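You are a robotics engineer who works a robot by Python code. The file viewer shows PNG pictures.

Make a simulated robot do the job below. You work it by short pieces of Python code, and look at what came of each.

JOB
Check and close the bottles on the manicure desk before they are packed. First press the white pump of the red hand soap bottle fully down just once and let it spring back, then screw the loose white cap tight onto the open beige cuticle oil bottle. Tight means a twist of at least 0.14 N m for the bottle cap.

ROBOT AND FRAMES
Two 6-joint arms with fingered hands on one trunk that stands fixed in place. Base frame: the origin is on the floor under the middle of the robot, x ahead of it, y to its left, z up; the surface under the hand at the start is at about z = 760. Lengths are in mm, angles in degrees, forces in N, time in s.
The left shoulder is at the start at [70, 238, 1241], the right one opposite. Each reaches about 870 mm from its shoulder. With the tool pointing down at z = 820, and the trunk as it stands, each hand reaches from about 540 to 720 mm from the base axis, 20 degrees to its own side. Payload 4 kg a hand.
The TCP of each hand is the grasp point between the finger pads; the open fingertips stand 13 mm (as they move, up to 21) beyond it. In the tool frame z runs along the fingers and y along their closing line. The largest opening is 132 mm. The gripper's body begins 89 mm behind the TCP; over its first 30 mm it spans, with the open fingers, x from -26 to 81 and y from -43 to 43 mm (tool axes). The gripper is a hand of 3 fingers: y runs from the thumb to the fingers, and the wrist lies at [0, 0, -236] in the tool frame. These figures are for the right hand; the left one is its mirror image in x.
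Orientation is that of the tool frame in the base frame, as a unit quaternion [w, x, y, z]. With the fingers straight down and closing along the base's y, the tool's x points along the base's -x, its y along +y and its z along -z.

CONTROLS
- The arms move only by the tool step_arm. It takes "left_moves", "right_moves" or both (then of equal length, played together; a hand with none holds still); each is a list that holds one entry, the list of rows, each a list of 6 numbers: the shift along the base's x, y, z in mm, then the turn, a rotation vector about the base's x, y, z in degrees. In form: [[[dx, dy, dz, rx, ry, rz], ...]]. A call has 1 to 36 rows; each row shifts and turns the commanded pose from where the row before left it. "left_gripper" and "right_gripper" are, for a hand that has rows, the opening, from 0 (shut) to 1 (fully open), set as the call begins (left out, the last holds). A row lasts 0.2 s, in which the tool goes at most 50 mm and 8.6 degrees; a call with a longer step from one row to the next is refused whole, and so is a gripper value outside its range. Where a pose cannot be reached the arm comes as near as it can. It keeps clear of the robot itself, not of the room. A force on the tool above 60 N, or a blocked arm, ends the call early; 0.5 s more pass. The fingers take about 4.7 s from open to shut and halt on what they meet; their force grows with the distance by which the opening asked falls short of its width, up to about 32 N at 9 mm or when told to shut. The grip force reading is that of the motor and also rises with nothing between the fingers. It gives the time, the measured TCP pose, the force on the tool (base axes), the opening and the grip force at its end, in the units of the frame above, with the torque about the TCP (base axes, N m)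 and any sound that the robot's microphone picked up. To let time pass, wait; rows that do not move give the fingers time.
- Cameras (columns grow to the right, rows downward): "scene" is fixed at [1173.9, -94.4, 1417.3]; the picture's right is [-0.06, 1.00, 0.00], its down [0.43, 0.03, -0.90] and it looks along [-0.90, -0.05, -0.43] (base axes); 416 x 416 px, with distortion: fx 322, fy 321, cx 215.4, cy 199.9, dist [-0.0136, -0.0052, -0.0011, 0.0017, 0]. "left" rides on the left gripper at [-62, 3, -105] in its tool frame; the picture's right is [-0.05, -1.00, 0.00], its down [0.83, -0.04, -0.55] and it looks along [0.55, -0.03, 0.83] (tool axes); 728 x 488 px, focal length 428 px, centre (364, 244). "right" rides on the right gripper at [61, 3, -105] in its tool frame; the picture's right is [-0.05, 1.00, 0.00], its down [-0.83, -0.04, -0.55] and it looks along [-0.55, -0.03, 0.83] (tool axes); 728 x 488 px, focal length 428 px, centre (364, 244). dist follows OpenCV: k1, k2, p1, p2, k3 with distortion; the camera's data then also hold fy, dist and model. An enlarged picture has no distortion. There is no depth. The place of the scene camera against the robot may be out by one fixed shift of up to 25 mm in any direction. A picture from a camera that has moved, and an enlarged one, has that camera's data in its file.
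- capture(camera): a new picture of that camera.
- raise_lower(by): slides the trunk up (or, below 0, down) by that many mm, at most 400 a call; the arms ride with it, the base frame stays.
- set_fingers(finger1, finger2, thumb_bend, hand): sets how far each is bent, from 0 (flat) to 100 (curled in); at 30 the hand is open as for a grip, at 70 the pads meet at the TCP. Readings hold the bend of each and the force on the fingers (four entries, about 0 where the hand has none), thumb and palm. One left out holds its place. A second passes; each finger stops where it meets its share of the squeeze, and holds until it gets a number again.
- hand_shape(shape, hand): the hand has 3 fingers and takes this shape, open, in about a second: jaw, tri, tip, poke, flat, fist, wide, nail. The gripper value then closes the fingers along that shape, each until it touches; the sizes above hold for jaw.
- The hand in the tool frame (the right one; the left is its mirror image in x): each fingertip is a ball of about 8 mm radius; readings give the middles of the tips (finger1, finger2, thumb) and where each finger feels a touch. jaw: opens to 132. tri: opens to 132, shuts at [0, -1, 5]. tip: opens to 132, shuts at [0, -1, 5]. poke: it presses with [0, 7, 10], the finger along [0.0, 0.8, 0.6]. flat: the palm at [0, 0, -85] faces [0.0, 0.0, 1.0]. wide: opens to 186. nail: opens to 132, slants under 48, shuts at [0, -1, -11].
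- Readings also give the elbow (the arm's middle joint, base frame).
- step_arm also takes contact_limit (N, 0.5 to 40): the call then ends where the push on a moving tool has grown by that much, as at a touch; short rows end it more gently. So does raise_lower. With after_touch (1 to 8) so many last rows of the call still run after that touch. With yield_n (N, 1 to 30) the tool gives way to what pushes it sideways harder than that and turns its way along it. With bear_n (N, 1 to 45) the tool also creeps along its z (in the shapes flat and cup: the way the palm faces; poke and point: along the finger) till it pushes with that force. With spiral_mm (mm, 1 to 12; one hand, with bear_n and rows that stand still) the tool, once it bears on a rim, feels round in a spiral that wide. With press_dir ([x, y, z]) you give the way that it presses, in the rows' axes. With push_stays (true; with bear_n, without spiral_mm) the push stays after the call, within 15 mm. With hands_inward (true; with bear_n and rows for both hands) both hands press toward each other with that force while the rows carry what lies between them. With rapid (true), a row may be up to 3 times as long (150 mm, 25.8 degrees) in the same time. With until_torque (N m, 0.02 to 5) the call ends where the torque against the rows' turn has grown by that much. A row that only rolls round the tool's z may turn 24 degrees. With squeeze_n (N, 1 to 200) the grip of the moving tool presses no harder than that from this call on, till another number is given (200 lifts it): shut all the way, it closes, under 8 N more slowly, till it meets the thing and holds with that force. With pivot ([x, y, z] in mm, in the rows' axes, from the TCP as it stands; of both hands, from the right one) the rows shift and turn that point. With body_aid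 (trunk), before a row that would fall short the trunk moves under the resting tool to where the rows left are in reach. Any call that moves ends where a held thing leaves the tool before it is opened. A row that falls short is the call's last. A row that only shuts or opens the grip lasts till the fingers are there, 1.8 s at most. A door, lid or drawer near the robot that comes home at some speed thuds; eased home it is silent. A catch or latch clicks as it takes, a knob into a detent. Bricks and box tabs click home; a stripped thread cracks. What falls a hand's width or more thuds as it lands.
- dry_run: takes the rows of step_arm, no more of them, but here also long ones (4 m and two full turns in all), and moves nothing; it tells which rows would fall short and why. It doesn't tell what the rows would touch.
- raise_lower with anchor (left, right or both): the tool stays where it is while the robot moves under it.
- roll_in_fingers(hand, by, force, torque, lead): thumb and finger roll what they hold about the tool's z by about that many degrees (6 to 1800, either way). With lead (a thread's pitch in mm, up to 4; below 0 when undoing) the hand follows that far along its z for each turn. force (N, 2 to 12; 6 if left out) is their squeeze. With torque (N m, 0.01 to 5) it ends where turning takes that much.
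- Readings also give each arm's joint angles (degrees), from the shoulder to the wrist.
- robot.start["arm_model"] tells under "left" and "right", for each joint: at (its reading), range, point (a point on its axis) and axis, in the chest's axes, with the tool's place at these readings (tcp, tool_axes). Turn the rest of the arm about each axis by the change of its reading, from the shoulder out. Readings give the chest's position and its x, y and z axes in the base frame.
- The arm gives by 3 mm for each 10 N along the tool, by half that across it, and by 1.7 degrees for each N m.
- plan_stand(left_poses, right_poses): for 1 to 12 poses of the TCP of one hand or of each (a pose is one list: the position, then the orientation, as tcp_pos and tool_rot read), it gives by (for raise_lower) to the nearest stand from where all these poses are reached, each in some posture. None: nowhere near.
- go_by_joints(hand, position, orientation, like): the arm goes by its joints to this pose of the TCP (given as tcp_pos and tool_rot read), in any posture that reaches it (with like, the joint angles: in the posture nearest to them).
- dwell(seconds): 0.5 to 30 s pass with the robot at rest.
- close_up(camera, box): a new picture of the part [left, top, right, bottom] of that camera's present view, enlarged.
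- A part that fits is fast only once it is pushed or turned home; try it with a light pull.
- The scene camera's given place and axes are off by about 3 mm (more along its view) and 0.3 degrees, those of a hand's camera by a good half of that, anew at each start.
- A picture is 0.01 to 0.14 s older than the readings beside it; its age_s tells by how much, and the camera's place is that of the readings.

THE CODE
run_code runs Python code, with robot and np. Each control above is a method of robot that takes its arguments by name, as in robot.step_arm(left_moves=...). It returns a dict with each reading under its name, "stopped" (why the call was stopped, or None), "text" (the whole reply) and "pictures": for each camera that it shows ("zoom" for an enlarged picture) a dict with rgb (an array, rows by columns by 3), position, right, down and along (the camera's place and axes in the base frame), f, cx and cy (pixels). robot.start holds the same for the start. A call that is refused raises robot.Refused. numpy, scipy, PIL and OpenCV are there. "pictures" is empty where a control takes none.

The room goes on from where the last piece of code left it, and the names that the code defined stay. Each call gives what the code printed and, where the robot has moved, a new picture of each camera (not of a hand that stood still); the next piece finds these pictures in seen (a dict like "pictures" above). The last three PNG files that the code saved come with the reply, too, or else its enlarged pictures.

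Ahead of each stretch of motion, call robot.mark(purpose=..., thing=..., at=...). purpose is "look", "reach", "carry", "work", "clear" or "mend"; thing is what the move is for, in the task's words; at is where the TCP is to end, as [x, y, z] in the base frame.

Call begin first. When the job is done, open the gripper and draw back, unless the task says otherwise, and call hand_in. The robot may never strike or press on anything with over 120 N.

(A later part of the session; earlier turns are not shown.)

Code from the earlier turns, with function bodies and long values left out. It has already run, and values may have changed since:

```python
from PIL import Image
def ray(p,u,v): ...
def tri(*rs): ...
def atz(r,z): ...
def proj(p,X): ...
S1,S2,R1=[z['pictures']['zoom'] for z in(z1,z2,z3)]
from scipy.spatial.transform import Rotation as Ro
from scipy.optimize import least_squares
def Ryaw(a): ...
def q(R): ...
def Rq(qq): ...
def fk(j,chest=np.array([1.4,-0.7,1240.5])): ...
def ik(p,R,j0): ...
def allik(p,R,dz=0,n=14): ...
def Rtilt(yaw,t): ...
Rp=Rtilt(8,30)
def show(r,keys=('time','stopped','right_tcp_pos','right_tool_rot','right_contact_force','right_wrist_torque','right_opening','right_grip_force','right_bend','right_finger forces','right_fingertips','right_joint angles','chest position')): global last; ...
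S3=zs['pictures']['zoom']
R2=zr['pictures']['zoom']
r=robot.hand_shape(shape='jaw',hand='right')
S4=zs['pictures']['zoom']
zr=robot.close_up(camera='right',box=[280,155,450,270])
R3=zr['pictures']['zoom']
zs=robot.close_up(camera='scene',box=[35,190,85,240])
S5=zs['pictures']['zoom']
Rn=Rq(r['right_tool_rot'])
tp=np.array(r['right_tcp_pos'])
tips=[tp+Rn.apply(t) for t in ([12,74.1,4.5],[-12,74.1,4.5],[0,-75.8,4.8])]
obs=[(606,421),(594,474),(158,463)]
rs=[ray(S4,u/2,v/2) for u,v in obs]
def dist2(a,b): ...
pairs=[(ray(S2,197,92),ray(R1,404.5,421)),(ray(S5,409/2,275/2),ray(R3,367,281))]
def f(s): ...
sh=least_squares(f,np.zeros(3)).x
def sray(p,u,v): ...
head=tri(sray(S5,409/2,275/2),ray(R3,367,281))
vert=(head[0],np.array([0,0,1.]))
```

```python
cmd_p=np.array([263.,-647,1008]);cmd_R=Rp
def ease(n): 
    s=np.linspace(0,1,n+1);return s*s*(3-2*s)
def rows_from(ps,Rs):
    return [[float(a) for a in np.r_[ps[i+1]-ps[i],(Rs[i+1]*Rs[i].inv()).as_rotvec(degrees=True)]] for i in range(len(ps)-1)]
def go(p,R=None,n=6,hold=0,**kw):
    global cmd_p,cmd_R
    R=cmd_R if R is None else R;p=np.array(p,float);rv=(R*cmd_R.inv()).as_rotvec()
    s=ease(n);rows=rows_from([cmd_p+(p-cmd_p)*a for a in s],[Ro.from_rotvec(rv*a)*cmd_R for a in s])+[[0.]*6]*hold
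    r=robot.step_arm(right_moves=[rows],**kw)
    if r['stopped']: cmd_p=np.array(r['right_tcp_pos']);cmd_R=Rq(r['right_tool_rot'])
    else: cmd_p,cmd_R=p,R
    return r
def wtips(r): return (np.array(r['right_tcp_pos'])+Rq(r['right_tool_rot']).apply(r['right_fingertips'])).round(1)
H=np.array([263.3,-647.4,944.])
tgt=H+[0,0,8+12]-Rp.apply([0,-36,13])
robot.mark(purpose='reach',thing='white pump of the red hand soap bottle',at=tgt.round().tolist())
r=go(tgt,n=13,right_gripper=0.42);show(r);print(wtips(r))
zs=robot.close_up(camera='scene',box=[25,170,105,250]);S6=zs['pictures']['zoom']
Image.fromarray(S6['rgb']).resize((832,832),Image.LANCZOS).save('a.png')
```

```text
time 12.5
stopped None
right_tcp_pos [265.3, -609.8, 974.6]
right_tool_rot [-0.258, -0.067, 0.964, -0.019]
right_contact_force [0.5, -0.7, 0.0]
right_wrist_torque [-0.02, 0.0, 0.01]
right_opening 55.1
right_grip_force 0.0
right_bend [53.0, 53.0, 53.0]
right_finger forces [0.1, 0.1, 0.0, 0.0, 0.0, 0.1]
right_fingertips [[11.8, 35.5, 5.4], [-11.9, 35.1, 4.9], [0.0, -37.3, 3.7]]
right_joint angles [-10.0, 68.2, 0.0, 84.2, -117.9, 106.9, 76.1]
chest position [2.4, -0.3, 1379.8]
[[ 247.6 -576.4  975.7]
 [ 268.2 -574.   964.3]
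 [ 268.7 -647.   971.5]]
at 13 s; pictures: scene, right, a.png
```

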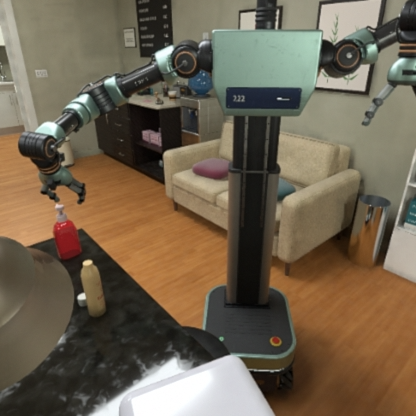

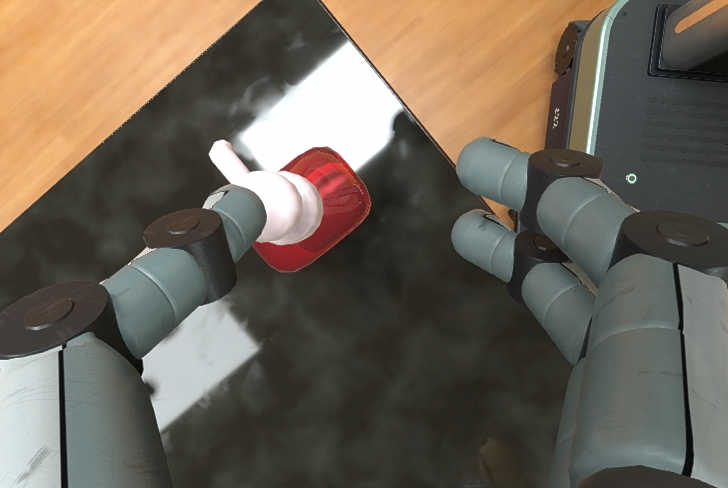

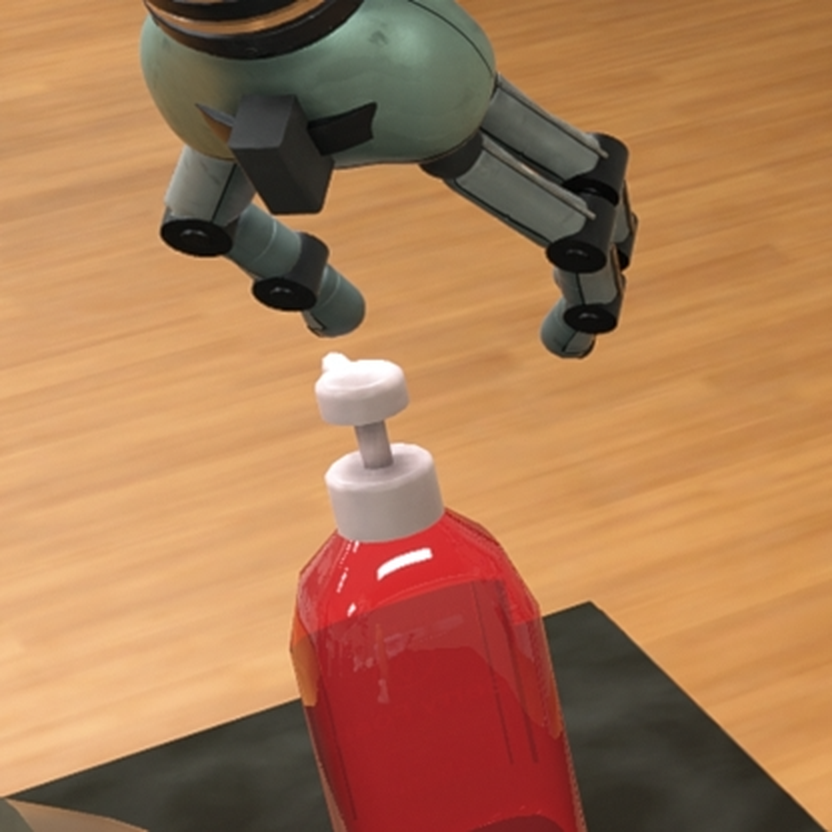

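```python
def rowsgo(rows,**kw):
    global cmd_p,cmd_R
    rows=[[float(a) for a in w] for w in rows]
    r=robot.step_arm(right_moves=[rows],**kw)
    if r['stopped'] or 'bear_n' in kw or 'pivot' in kw: cmd_p=np.array(r['right_tcp_pos']);cmd_R=Rq(r['right_tool_rot'])
    else:
        for w in rows: cmd_p=cmd_p+w[:3];cmd_R=Ro.from_rotvec(w[3:],degrees=True)*cmd_R
    return r
def szoom(box,name):
    p=robot.close_up(camera='scene',box=box)['pictures']['zoom']
    Image.fromarray(p['rgb']).resize((832,832),Image.LANCZOS).save(name);return p
robot.mark(purpose='work',thing='white pump of the red hand soap bottle',at=[259,-610,930])
r=rowsgo([[-3,-.3,-4,0,0,0],[-2.5,-.2,-6,0,0,0],[-.7,0,-6,0,0,0]]+[[0,0,-4,0,0,0]]*4+[[0]*6]*2);show(r);print(wtips(r));print([l for l in r['text'].split('\n') if 'mean' in l or 'sound' in l or 'touch' in l])
S7=szoom([35,190,85,240],'a.png')
```

```text
time 14.4
stopped None
right_tcp_pos [259.5, -610.5, 947.0]
right_tool_rot [-0.259, -0.065, 0.963, -0.027]
right_contact_force [-1.6, 0.6, 8.5]
right_wrist_torque [-0.41, -0.01, -0.07]
right_opening 55.2
right_grip_force 0.0
right_bend [53.0, 53.0, 53.0]
right_finger forces [0.1, 0.0, 0.1, 0.0, 9.4, 0.0]
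right_fingertips [[11.8, 35.5, 5.4], [-11.9, 35.1, 4.9], [0.0, -37.3, 3.7]]
right_joint angles [-9.2, 63.6, 0.0, 81.8, -123.7, 106.0, 74.5]
chest position [0.9, 0.0, 1379.7]
[[ 241.8 -577.1  947.6]
 [ 262.4 -574.8  936.1]
 [ 262.9 -647.7  944.5]]
['left_mean force: [-0.05, 0.4, -0.13]', 'right_mean force: [-1.24, -0.22, 9.62]', 'right_touch: [-, -, [-4.8, -40.6, 14.3]]']
at 15 s; pictures: scene, right, a.png
```

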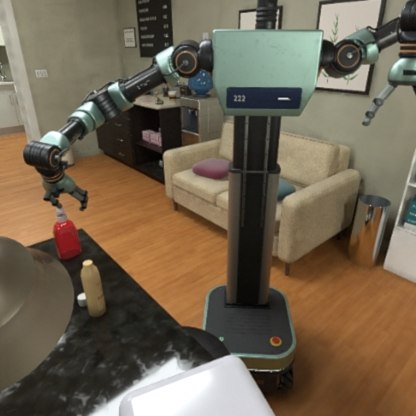

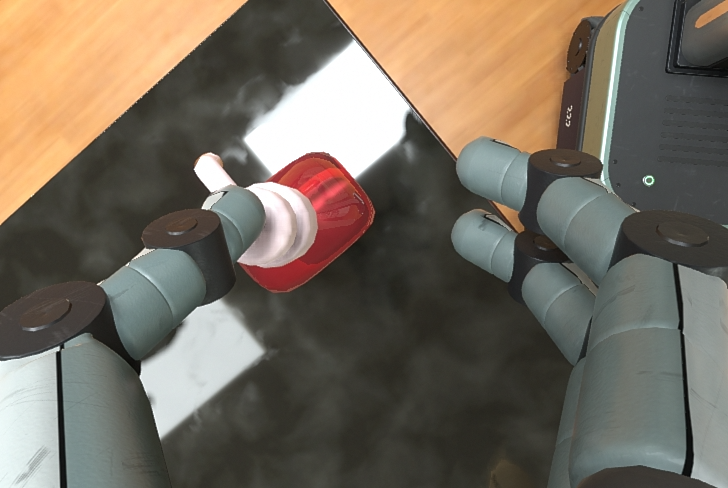

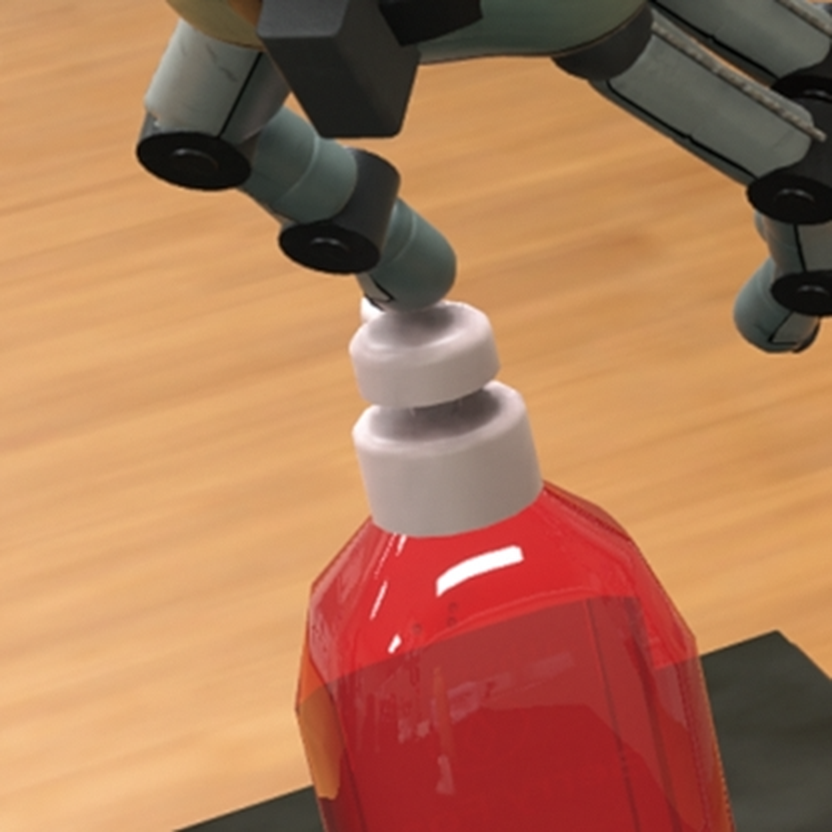

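```python
prev=(947.0,9.6)
for i in range(3):
    r=rowsgo([[0,0,-3,0,0,0]]*2+[[0]*6]*2)
    z,F=r['right_tcp_pos'][2],r['right_mean force']
    print(r['right_tcp_pos'],F,r.get('right_touch'),r['stopped'])
    if F[2]-prev[1]>7: break
    prev=(z,F[2])
print(wtips(r))
S8=szoom([35,190,85,240],'a.png')
```

```text
[259.6, -611.8, 947.8] [-2.33, 0.09, 18.76] [None, None, [-4.8, -40.7, 14.1]] None
[[ 241.9 -578.4  947.9]
 [ 262.6 -576.3  936.4]
 [ 262.9 -649.1  945.9]]
at 17 s; pictures: scene, a.png
```

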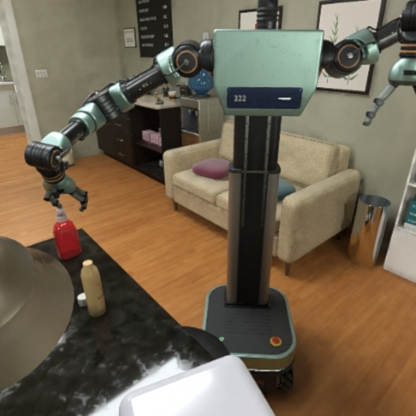

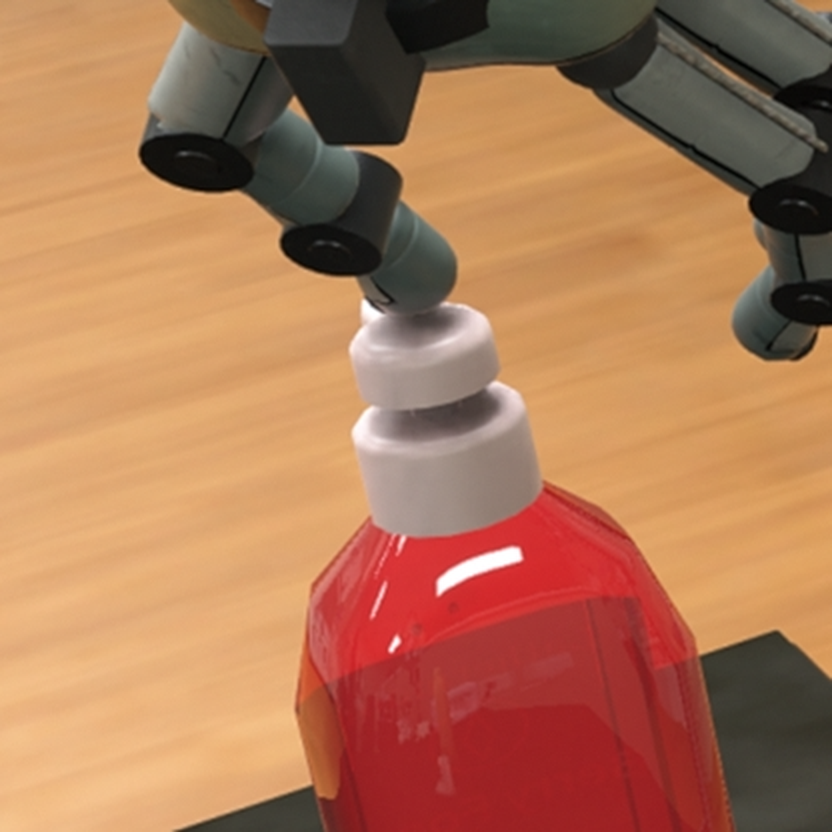

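```python
def bez(P,s):
    P=[np.array(p,float) for p in P]
    while len(P)>1: P=[a+(b-a)*s for a,b in zip(P,P[1:])]
    return P[0]
Rc=Ryaw(59.7)
p1=cmd_p+[0,0,36]
rows=[[0,0,4,0,0,0],[0,0,8,0,0,0],[0,0,11,0,0,0],[0,0,13,0,0,0]]
end=np.array([493.,-499,955]);n=14
s=0.5*ease(n)+0.5*np.sin(np.linspace(0,np.pi/2,n+1));rv=(Rc*cmd_R.inv()).as_rotvec()
rows+=rows_from([bez([p1,p1+[0,0,45],end+[-40,-40,70],end],a) for a in s],[Ro.from_rotvec(rv*a)*cmd_R for a in ease(n)])
rows=[[float(a) for a in w] for w in rows]
print(np.round(rows,1))
print(robot.dry_run(right_moves=[rows])['text'])
p=cmd_p.copy();R=cmd_R;j=np.array(r['right_joint angles'])
for w in rows:
    p=p+w[:3];R=Ro.from_rotvec(w[3:],degrees=True)*R
    j,c,e=ik(p-[0,0,140],R,j);print(p.round(),j,c)
```

```text
[[ 0.   0.   4.   0.   0.   0. ]
 [ 0.   0.   8.   0.   0.   0. ]
 [ 0.   0.  11.   0.   0.   0. ]
 [ 0.   0.  13.   0.   0.   0. ]
 [ 2.2  0.8  8.1  0.3 -0.4  0.7]
 [ 8.1  3.1  8.4  0.7 -1.1  2.1]
 [15.1  5.8  7.6  1.1 -1.6  3.2]
 [21.9  8.6  5.9  1.4 -2.1  4. ]
 [27.3 11.1  3.5  1.6 -2.4  4.7]
 [30.4 12.9  0.5  1.8 -2.6  5.2]
 [30.8 13.7 -2.7  1.8 -2.7  5.4]
 [28.6 13.5 -5.7  1.8 -2.7  5.4]
 [24.3 12.5 -8.1  1.8 -2.6  5.2]
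 [18.8 10.7 -9.5  1.6 -2.4  4.7]
 [13.2  8.5 -9.7  1.4 -2.1  4. ]
 [ 8.2  6.1 -8.5  1.1 -1.6  3.2]
 [ 4.3  3.7 -5.9  0.7 -1.1  2.1]
 [ 1.3  1.3 -2.2  0.3 -0.4  0.7]]
every row is in reach
right fingertips at the last pose, as now bent (base frame): [[457.0, -491.0, 950.0], [469.0, -471.0, 950.0], [525.0, -517.0, 951.0]]
[ 259. -611.  941.] [  -8.1   61.9    0.    80.1 -125.2  106.2   72.7] 0.0
[ 259. -611.  949.] [  -8.9   63.6    0.    81.2 -123.2  106.2   73.6] 0.0
[ 259. -611.  960.] [ -10.2   66.    -0.    82.6 -120.3  106.    74.9] 0.0
[ 259. -611.  973.] [ -11.8   69.1    0.    84.2 -116.7  105.4   76.3] 0.0
[ 261. -611.  981.] [ -12.9   71.2   -0.    85.4 -114.3  104.6   76.7] 0.0
[ 269. -607.  990.] [ -13.    72.7   -0.    86.9 -112.8  104.    76. ] 0.0
[ 284. -602.  997.] [ -10.6   71.9   -0.    88.1 -113.7  104.9   73.6] 0.0
[ 306. -593. 1003.] [  -5.5   68.6    0.    88.8 -117.5  107.7   69.6] 0.0
[ 333. -582. 1007.] [   0.8   63.4    0.    88.6 -123.2  110.9   64. ] 0.0
[ 364. -569. 1007.] [   7.    57.7    0.    87.7 -129.4  113.2   57.5] 0.0
[ 394. -555. 1004.] [  12.2   52.4    0.    86.1 -135.   113.8   50.6] 0.0
[ 423. -542.  999.] [  16.1   47.9    0.    84.2 -139.4  112.8   44. ] 0.0
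[ 447. -529.  991.] [  18.6   44.4   -0.    82.3 -142.2  110.7   38. ] 0.0
[ 466. -519.  981.] [  20.    41.9    0.    80.6 -143.6  108.    32.9] 0.0
[ 479. -510.  972.] [  20.5   40.4   -0.    79.4 -144.   105.2   28.7] 0.0
[ 487. -504.  963.] [  20.4   39.4   -0.    78.5 -143.7  102.8   25.5] 0.0
[ 492. -500.  957.] [  20.2   39.    -0.    78.1 -143.3  101.2   23.4] 0.0
[ 493. -499.  955.] [  20.    38.9   -0.    77.9 -143.2  100.6   22.6] 0.0
at 17 s; pictures: scene
```

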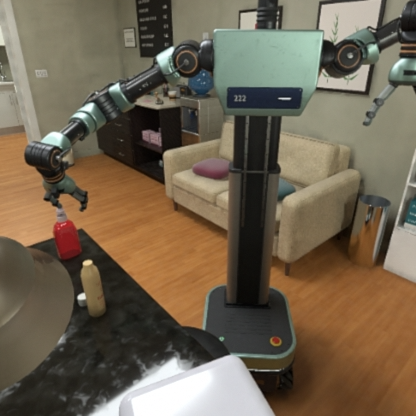

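```python
robot.mark(purpose='clear',thing='white pump of the red hand soap bottle',at=p1.round().tolist())
r=rowsgo(rows[:4])
rows2=rows_from([bez([p1,p1+[0,0,35],end+[-40,-40,55],end],a) for a in s],[Ro.from_rotvec(rv*a)*cmd_R for a in s])
robot.mark(purpose='reach',thing='loose white cap',at=end.tolist())
r=rowsgo(rows2);show(r)
S9=szoom([35,190,85,240],'a.png')
P3=robot.capture(camera='right')['pictures']['right']
def hzoom(X,w,name):
    P=robot.capture(camera='right')['pictures']['right'];u,v=proj(P,X)
    h=w*488/728;u=np.clip(u,w/2,728-w/2);v=np.clip(v,h/2,488-h/2)
    p=robot.close_up(camera='right',box=[int(u-w/2),int(v-h/2),int(u+w/2),int(v+h/2)])['pictures']['zoom']
    Image.fromarray(p['rgb']).save(name);return p
R4=hzoom([494,-497,780],122,'b.png');R5=hzoom([525,-445,915],200,'c.png')
```

```text
time 21.7
stopped None
right_tcp_pos [493.0, -498.2, 954.1]
right_tool_rot [0.0, -0.497, 0.868, 0.0]
right_contact_force [0.3, 1.1, 0.6]
right_wrist_torque [-0.01, -0.01, 0.02]
right_opening 55.4
right_grip_force 0.0
right_bend [53.0, 53.0, 53.0]
right_finger forces [0.0, 0.0, 0.0, 0.1, 0.0, 0.0]
right_fingertips [[11.8, 35.5, 5.4], [-11.9, 35.1, 4.9], [0.3, -37.8, 4.3]]
right_joint angles [19.8, 39.3, 0.0, 78.5, -142.6, 100.8, 23.1]
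chest position [2.3, -0.4, 1380.3]
at 22 s; pictures: scene, right, left, a.png, b.png, c.png
```

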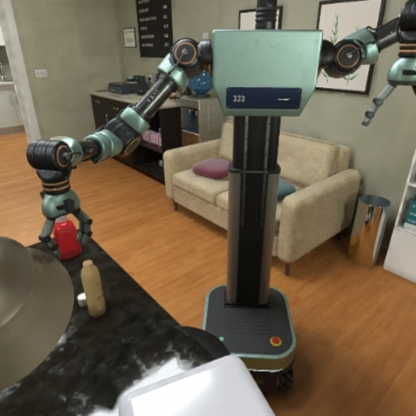

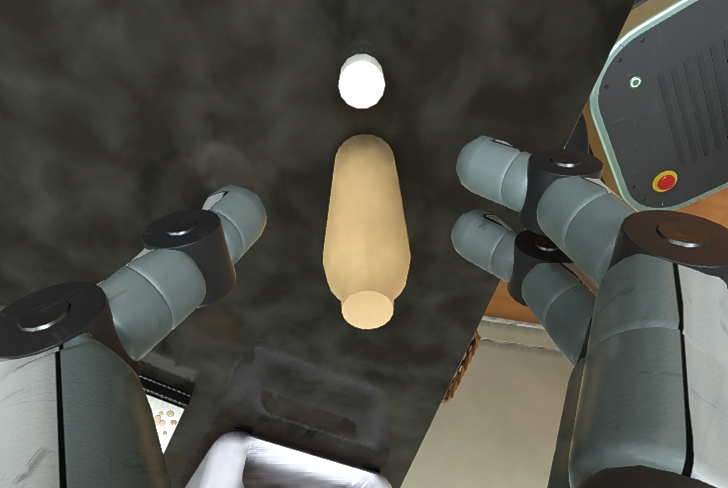

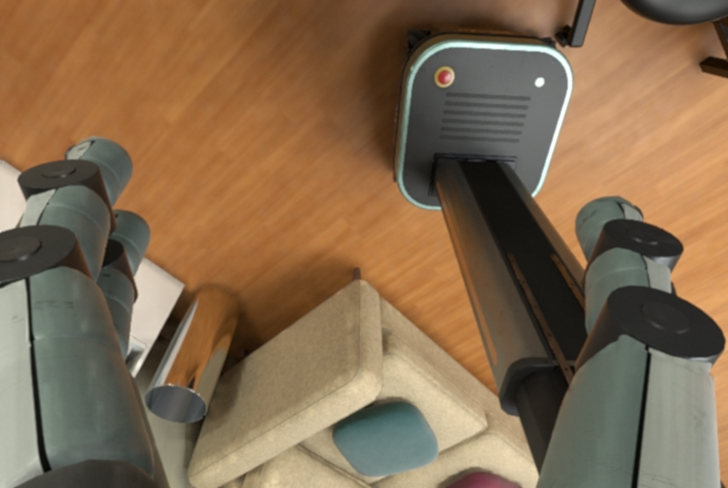

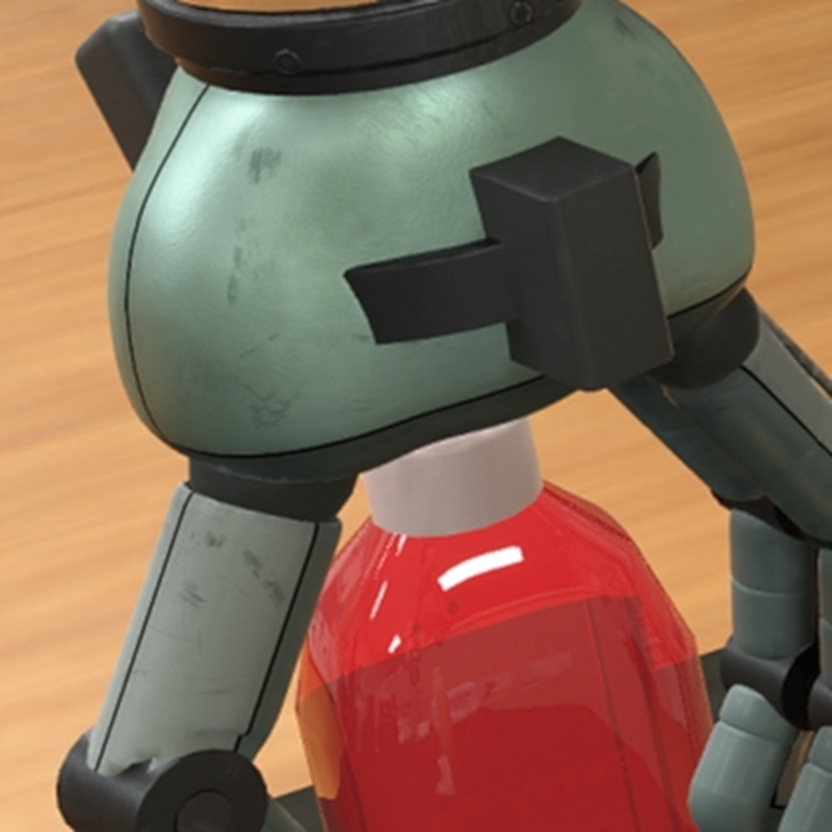

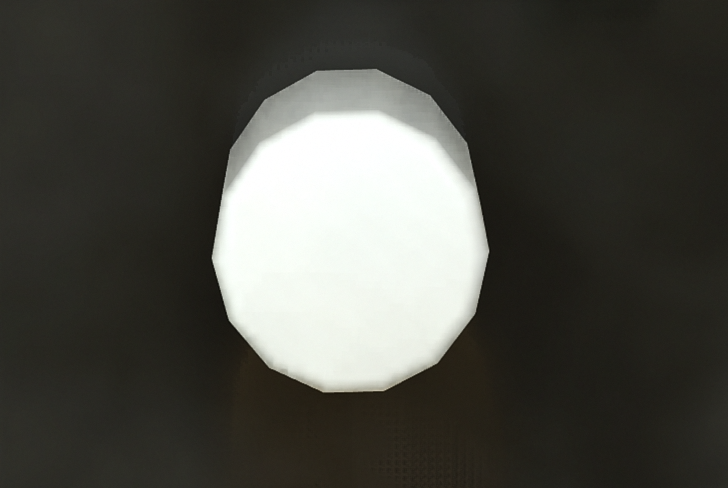

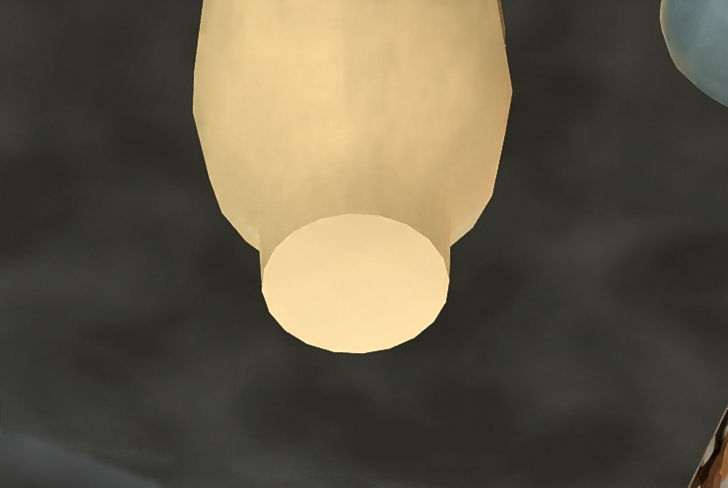

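```python
print('neck',tri(sray(S2,197,92),ray(R1,404.5,421),ray(R5,355.5,283.5)), tri(sray(S2,197,92),ray(R5,355.5,283.5)))
print('cap',tri(sray(S2,170,266),ray(R1,260,127),ray(R4,350.5,251)))
for z in(920,921,922):print(z,[atz(ray(R5,*uv),z) for uv in((262,289),(449,279),(352,214),(359,353))])
print([atz(ray(R4,*uv),780) for uv in((212,259),(489,251),(347,108),(354,392))])
def tolocal(rr,p,qq):
    Ri=Rq(qq).inv();return Ri.apply(rr[0]-np.array(p)),Ri.apply(rr[1])
A=([262.8,-646.6,1008.0],[-0.258,-0.067,0.964,-0.019]);B=(r['right_tcp_pos'],r['right_tool_rot'])
def sproj(p,X): return 2*proj(p,np.array(X)-sh)
for S,T in((S4,A),(S9,B)):
    print('cam',sproj(S,T[0]+Rq(T[1]).apply([61,3,-105])).round(),'-26',sproj(S,T[0]+Rq(T[1]).apply([-26,0,-105])).round(),'-45',sproj(S,T[0]+Rq(T[1]).apply([-45,0,-105])).round())
for a,b in(((158,297),(553,202)),((201,297),(634,168)),((198,360),(588,390)),((243,360),(675,357))):
    print(tri(tolocal(sray(S4,a[0]/2,a[1]/2),*A),tolocal(sray(S9,b[0]/2,b[1]/2),*B)))
S10=szoom([10,130,150,270],'a.png')
S11=szoom([336,60,416,140],'b.png')
```

```text
neck (array([ 525.5, -445. ,  921.1]), [0.7, 0.5, 1.0]) (array([ 525.8, -445. ,  921.3]), [0.8, 0.8])
cap (array([ 494.8, -497.1,  780.1]), [0.5, 1.0, 0.8])
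920 [array([ 536.7, -450.2,  920. ]), array([ 517.2, -439.2,  920. ]), array([ 521.4, -453.9,  920. ]), array([ 532.8, -434.9,  920. ])]
921 [array([ 536.2, -450.9,  921. ]), array([ 516.8, -440. ,  921. ]), array([ 520.9, -454.6,  921. ]), array([ 532.3, -435.7,  921. ])]
922 [array([ 535.6, -451.6,  922. ]), array([ 516.4, -440.8,  922. ]), array([ 520.5, -455.3,  922. ]), array([ 531.8, -436.6,  922. ])]
[array([ 508.1, -504.9,  780. ]), array([ 483.3, -489.5,  780. ]), array([ 488. , -509.4,  780. ]), array([ 503.3, -485.1,  780. ])]
cam [310. 109.] -26 [237. 313.] -45 [222. 360.]
cam [236. 189.] -26 [556. 340.] -45 [635. 374.]
(array([ -44.8,   -6.5, -135.2]), [0.2, 0.2])
(array([ -45.3,    6.1, -135.5]), [0.1, 0.1])
(array([ -44.8,   -7.2, -105.4]), [0.2, 0.2])
(array([ -45.2,    6.4, -105.1]), [0.0, 0.0])
at 22 s; pictures: a.png, b.png
```

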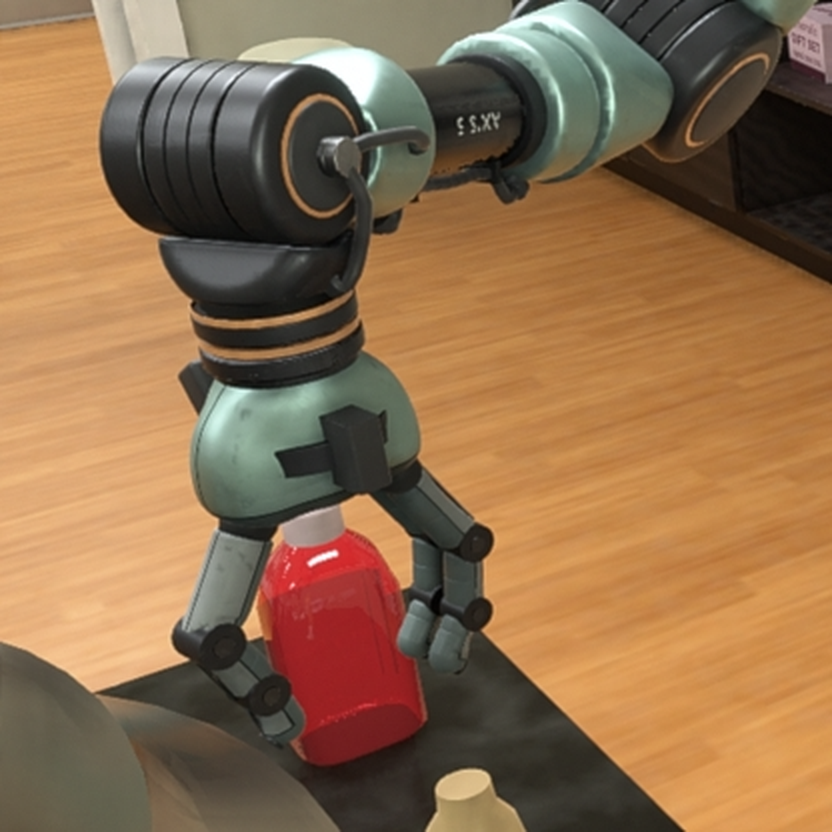

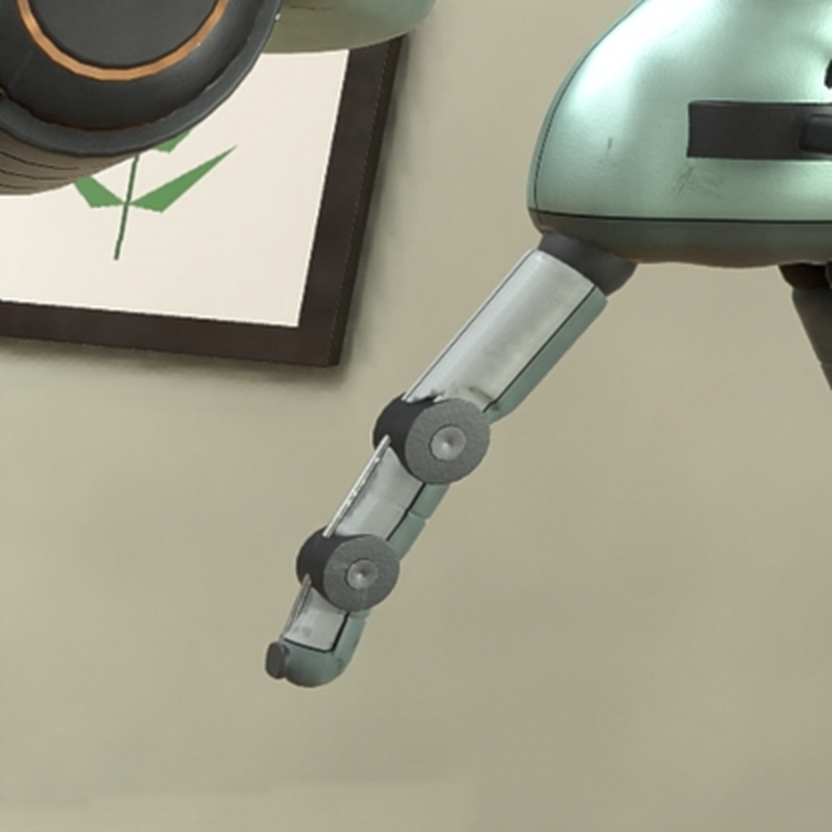

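```python
Rg=Ryaw(90)
end=np.array([493.5,-500.5,796]);n=9
e=ease(n);er=np.r_[ease(6),[1]*3];rv=(Rg*cmd_R.inv()).as_rotvec()
rows=rows_from([cmd_p+(end-cmd_p)*a for a in e],[Ro.from_rotvec(rv*a)*cmd_R for a in er])
d=robot.dry_run(right_moves=[rows+[[2,3,-19,0,0,0]]])['text'];print(d)
if d.startswith('every'):
    robot.mark(purpose='reach',thing='loose white cap',at=[495.5,-497,778])
    r=rowsgo(rows);show(r);print(wtips(r))
    S12=szoom([40,235,130,325],'a.png')
    S13=szoom([35,190,85,240],'b.png')
    R6=hzoom([495,-497,780],330,'c.png')
```

```text
every row is in reach
right fingertips at the last pose, as now bent (base frame): [[461.0, -509.0, 772.0], [461.0, -485.0, 772.0], [533.0, -497.0, 773.0]]
time 23.9
stopped None
right_tcp_pos [493.6, -498.9, 793.8]
right_tool_rot [-0.001, 0.707, -0.707, 0.0]
right_contact_force [0.0, 0.3, -0.4]
right_wrist_torque [-0.03, 0.01, -0.01]
right_opening 55.4
right_grip_force 0.1
right_bend [53.0, 53.0, 53.0]
right_finger forces [0.0, 0.0, 0.1, 0.0, 0.0, 0.1]
right_fingertips [[11.8, 35.5, 5.4], [-11.9, 35.1, 4.9], [0.3, -37.8, 4.3]]
right_joint angles [24.3, 28.2, 0.0, 47.3, -153.5, 75.9, -19.4]
chest position [2.5, -0.1, 1380.3]
[[ 458.1 -510.7  788.3]
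 [ 458.5 -487.   788.9]
 [ 531.4 -499.2  789.6]]
at 24 s; pictures: scene, right, a.png, b.png, c.png
```

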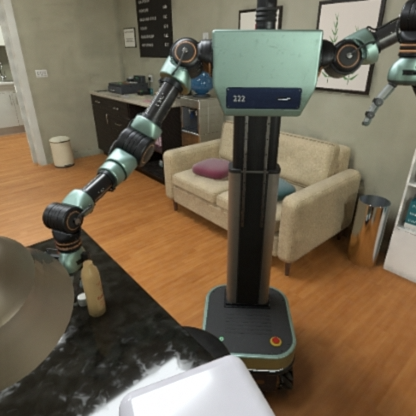

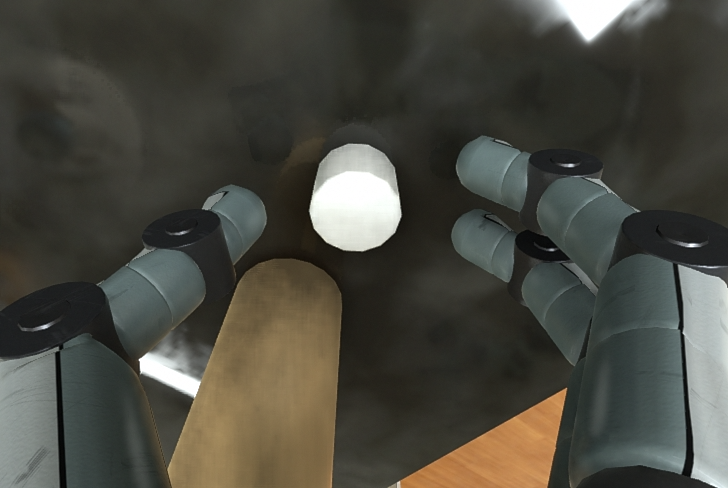

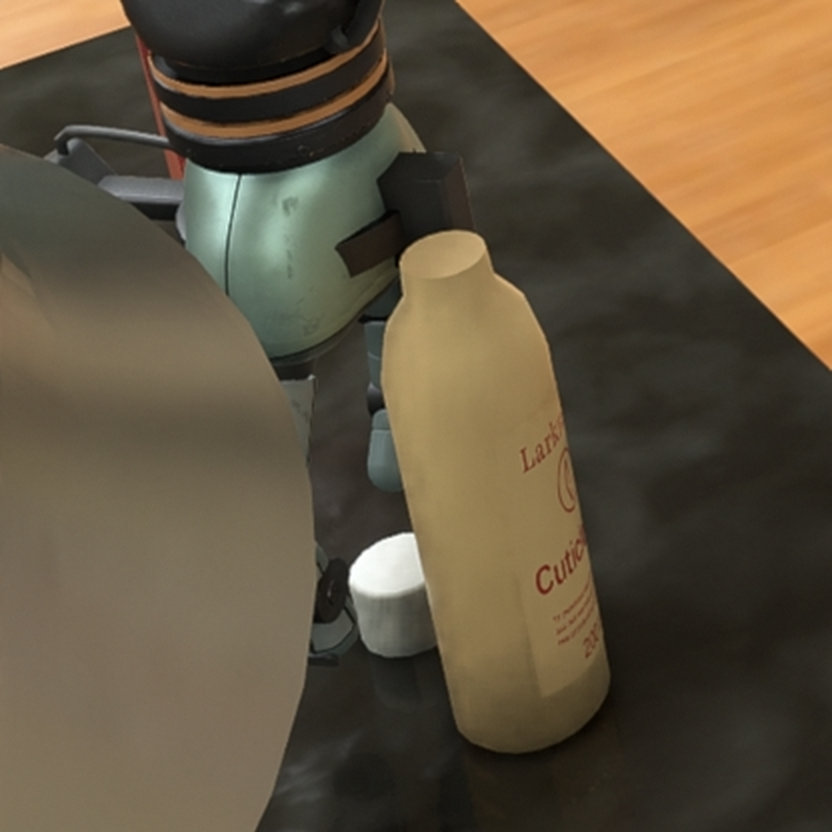

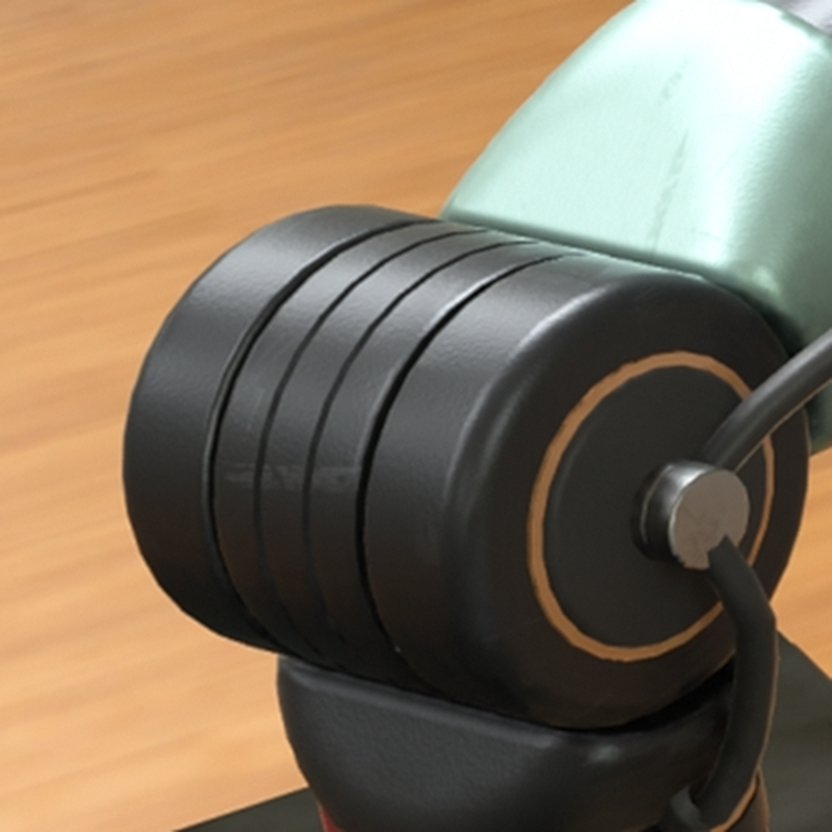

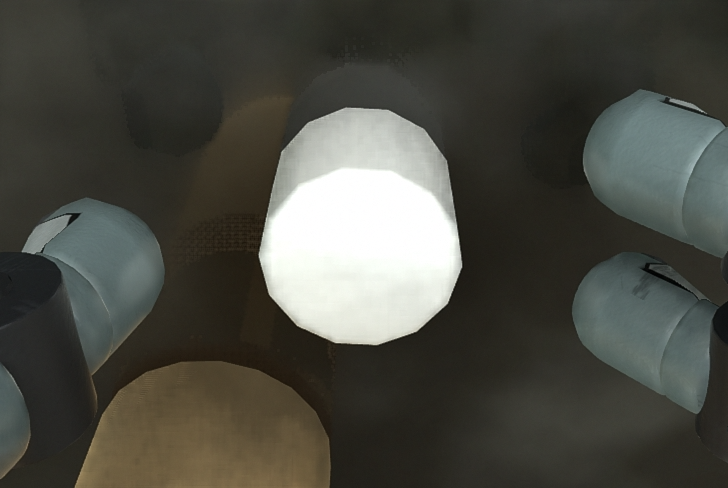

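```python
print({k:v for k,v in R6.items() if k!='rgb'})
pts=[atz(ray(R6,*uv),780) for uv in((259,255),(462,266),(362,166),(358,344))];print(pts)
print('cap',tri(sray(S2,170,266),ray(R1,260,127),ray(R4,350.5,251),ray(R6,360.5,260.5)))
for z in (758,760,762): print(z,atz(ray(R6,367,108),z))
for t in wtips(r): print(proj(R6,t).round(), 8*R6['f']/((t-R6['position'])@R6['along']))
print(cmd_p,q(cmd_R))
```

```text
{'position': array([ 489.6, -561.7,  898.5]), 'right': array([-0.9986,  0.0523,  0.0009]), 'down': array([0.0439, 0.8301, 0.5559]), 'along': array([ 0.0284,  0.5551, -0.8313]), 'f': 944.3, 'cx': 379.4, 'cy': 328.9, 'age_s': 0.045}
[array([ 510.2, -496.2,  780. ]), array([ 481.2, -492.9,  780. ]), array([ 494.6, -509.2,  780. ]), array([ 497.1, -480. ,  780. ])]
cap (array([ 495.1, -496.6,  780.9]), [0.5, 1.3, 1.2, 1.4])
758 [ 494.2 -509.1  758. ]
760 [ 494.1 -509.8  760. ]
762 [ 494.  -510.6  762. ]
[649. 168.] 63.46914709174793
[629. 327.] 57.363625656934
[ 91. 278.] 59.76135959466317
[ 493.5 -500.5  796. ] [np.float64(4.769309719704251e-33), np.float64(-0.7071067811865477), np.float64(0.7071067811865474), np.float64(2.8792652668589176e-32)]
at 24 s; pictures: none, as the robot has not moved
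```

```python
robot.mark(purpose='reach',thing='loose white cap',at=[495.8,-496.5,778.5])
r=go(cmd_p+[2.2,2.4,-15.3],n=4,contact_limit=4);show(r,('stopped','right_tcp_pos','right_contact_force'))
if not r['stopped']:
    r=rowsgo([[0]*6]*2,right_gripper=0.0);show(r);print(r.get('right_touch'),r.get('right_mean force'))
S14=szoom([40,235,130,325],'a.png')
R7=hzoom([495,-497,780],300,'c.png')
```

```text
stopped None
right_tcp_pos [496.1, -498.7, 780.3]
right_contact_force [1.0, -0.1, 0.2]
time 27.9
stopped None
right_tcp_pos [496.1, -498.5, 780.3]
right_tool_rot [0.0, 0.707, -0.707, 0.001]
right_contact_force [0.0, -0.9, 0.2]
right_wrist_torque [-0.01, 0.01, -0.02]
right_opening 20.3
right_grip_force 26.5
right_bend [68.0, 64.0, 63.0]
right_finger forces [8.4, 12.4, 0.0, 0.0, 20.1, 0.0]
right_fingertips [[12.4, 11.4, 4.8], [-11.7, 17.5, 5.4], [0.2, -20.0, 2.6]]
right_joint angles [26.4, 27.0, 0.0, 42.1, -154.7, 72.7, -20.7]
chest position [2.5, -0.2, 1380.3]
[[6.5, 7.8, 5.0], [-10.2, 13.1, 5.7], [-2.0, -14.3, 3.4]] [0.04, 0.04, 0.01]
at 28 s; pictures: scene, right, a.png, c.png
```

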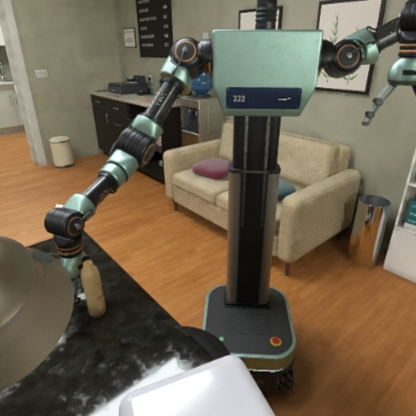

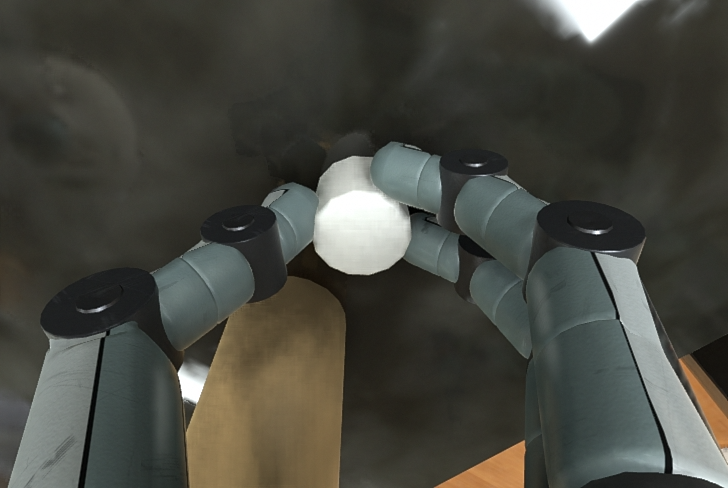

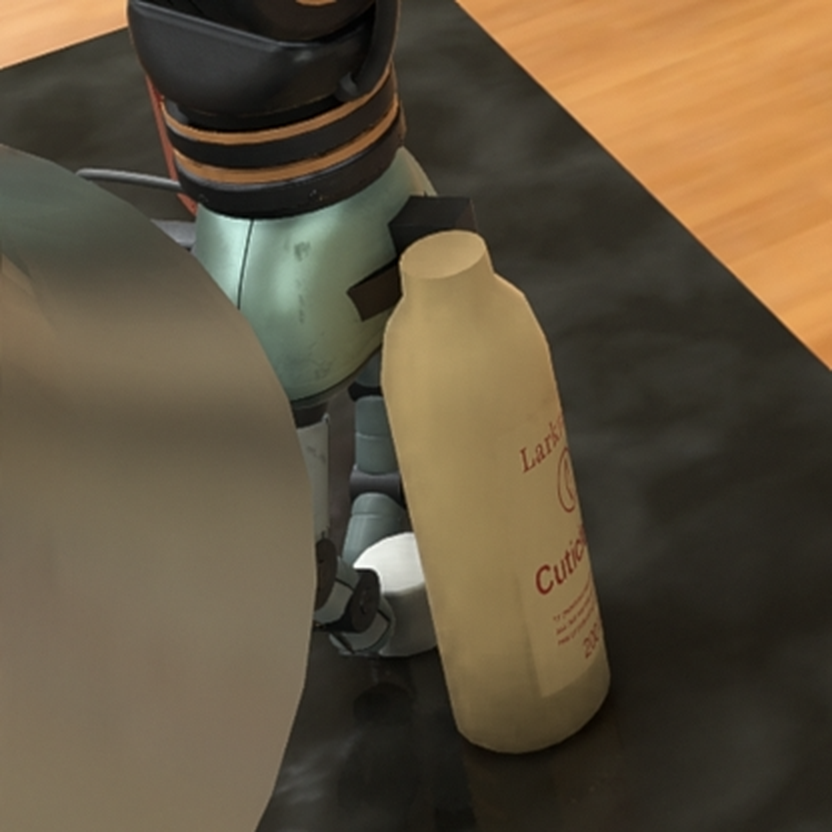

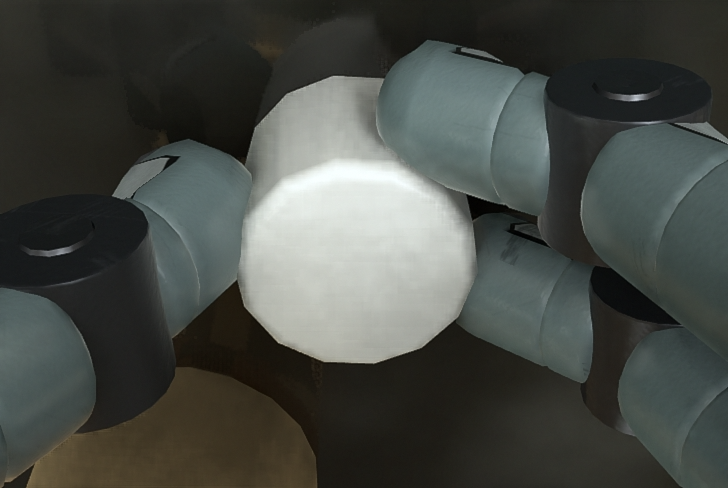

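```python
def circ(P):
    P=np.array(P,float)[:,:2];s=least_squares(lambda c:np.linalg.norm(P-c[:2],axis=1)-c[2],[0,0,14]).x;return s.round(1)
print(circ(r['right_touch']),circ(r['right_fingertips']),atz(ray(R7,358,263),780))
robot.mark(purpose='mend',thing='loose white cap',at=[496.3,-494.6,778.5])
r=rowsgo([[0]*6],right_gripper=0.27)
r=go(cmd_p+[0.3,3.8,-1.9],n=3,contact_limit=3);show(r,('stopped','right_tcp_pos','right_contact_force','right_fingertips'))
R8=hzoom([495,-497,780],300,'c.png')
```

```text
[-5.3 -0.4 14.3] [-3.4 -0.5 19.8] [ 496.  -494.5  780. ]
stopped None
right_tcp_pos [496.5, -493.2, 778.3]
right_contact_force [-0.1, 0.4, 0.3]
right_fingertips [[12.1, 25.0, 5.3], [-11.4, 25.7, 5.5], [0.3, -27.2, 3.9]]
at 30 s; pictures: scene, right, c.png
```

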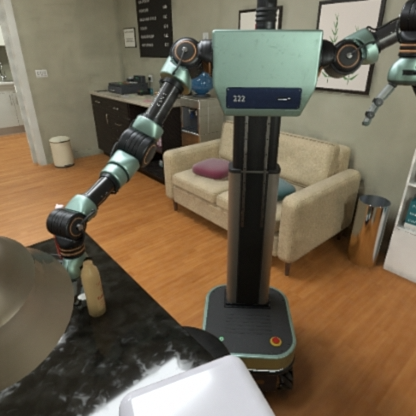

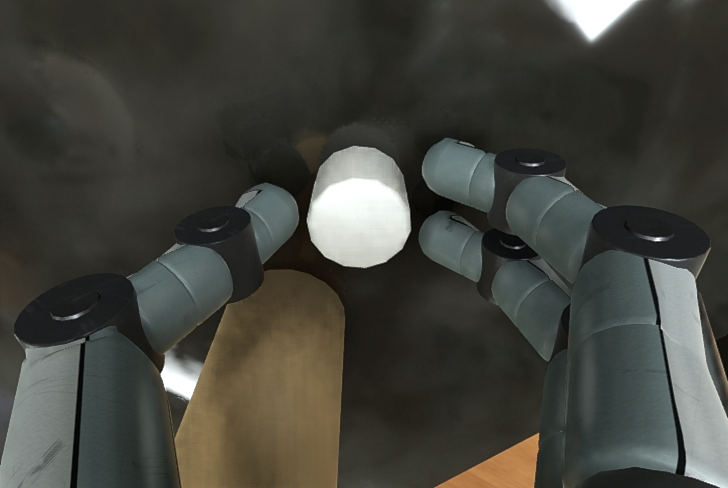

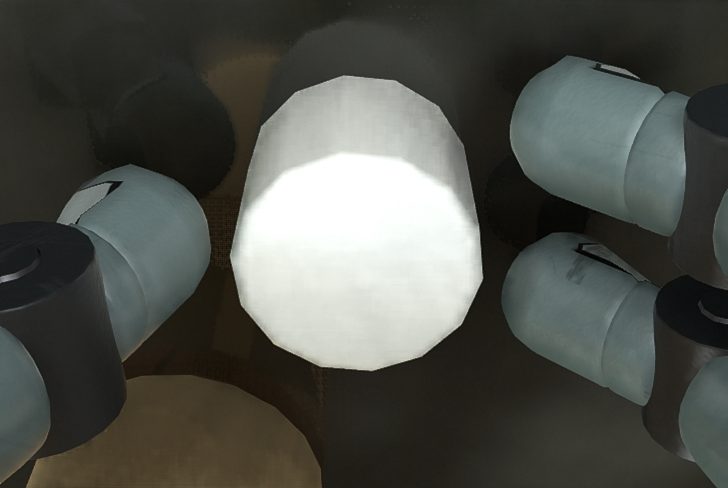

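```python
print(atz(ray(R8,356.5,267),780))
robot.mark(purpose='reach',thing='loose white cap',at=[496.5,-493.5,778.3])
r=rowsgo([[0]*6]*3,right_gripper=0.0);show(r);print(r.get('right_touch'),r.get('right_mean force'))
print(circ(r['right_touch']),circ(r['right_fingertips']))
R9=hzoom([495,-497,780],300,'c.png');G=(np.array(r['right_tcp_pos']),r['right_tool_rot'])
S15=szoom([40,235,130,325],'a.png')
```

```text
[ 496.3 -494.3  780. ]
time 32.0
stopped None
right_tcp_pos [496.4, -493.4, 778.2]
right_tool_rot [0.0, 0.707, -0.707, 0.001]
right_contact_force [0.1, 0.4, 0.6]
right_wrist_torque [0.0, 0.01, 0.02]
right_opening 20.6
right_grip_force 25.2
right_bend [65.0, 65.0, 63.0]
right_finger forces [10.9, 12.5, 0.0, 0.0, 23.4, 0.0]
right_fingertips [[12.1, 16.9, 4.4], [-12.9, 17.4, 4.9], [0.0, -17.8, 3.0]]
right_joint angles [26.0, 26.6, 0.0, 42.5, -155.1, 72.7, -20.3]
chest position [2.5, -0.2, 1380.3]
[[9.1, 13.1, 5.3], [-8.6, 12.9, 4.9], [0.0, -13.2, 3.6]] [0.17, 0.03, 0.08]
[ 0.4  1.4 14.6] [-0.7  1.9 19.7]
at 32 s; pictures: scene, right, c.png, a.png
```

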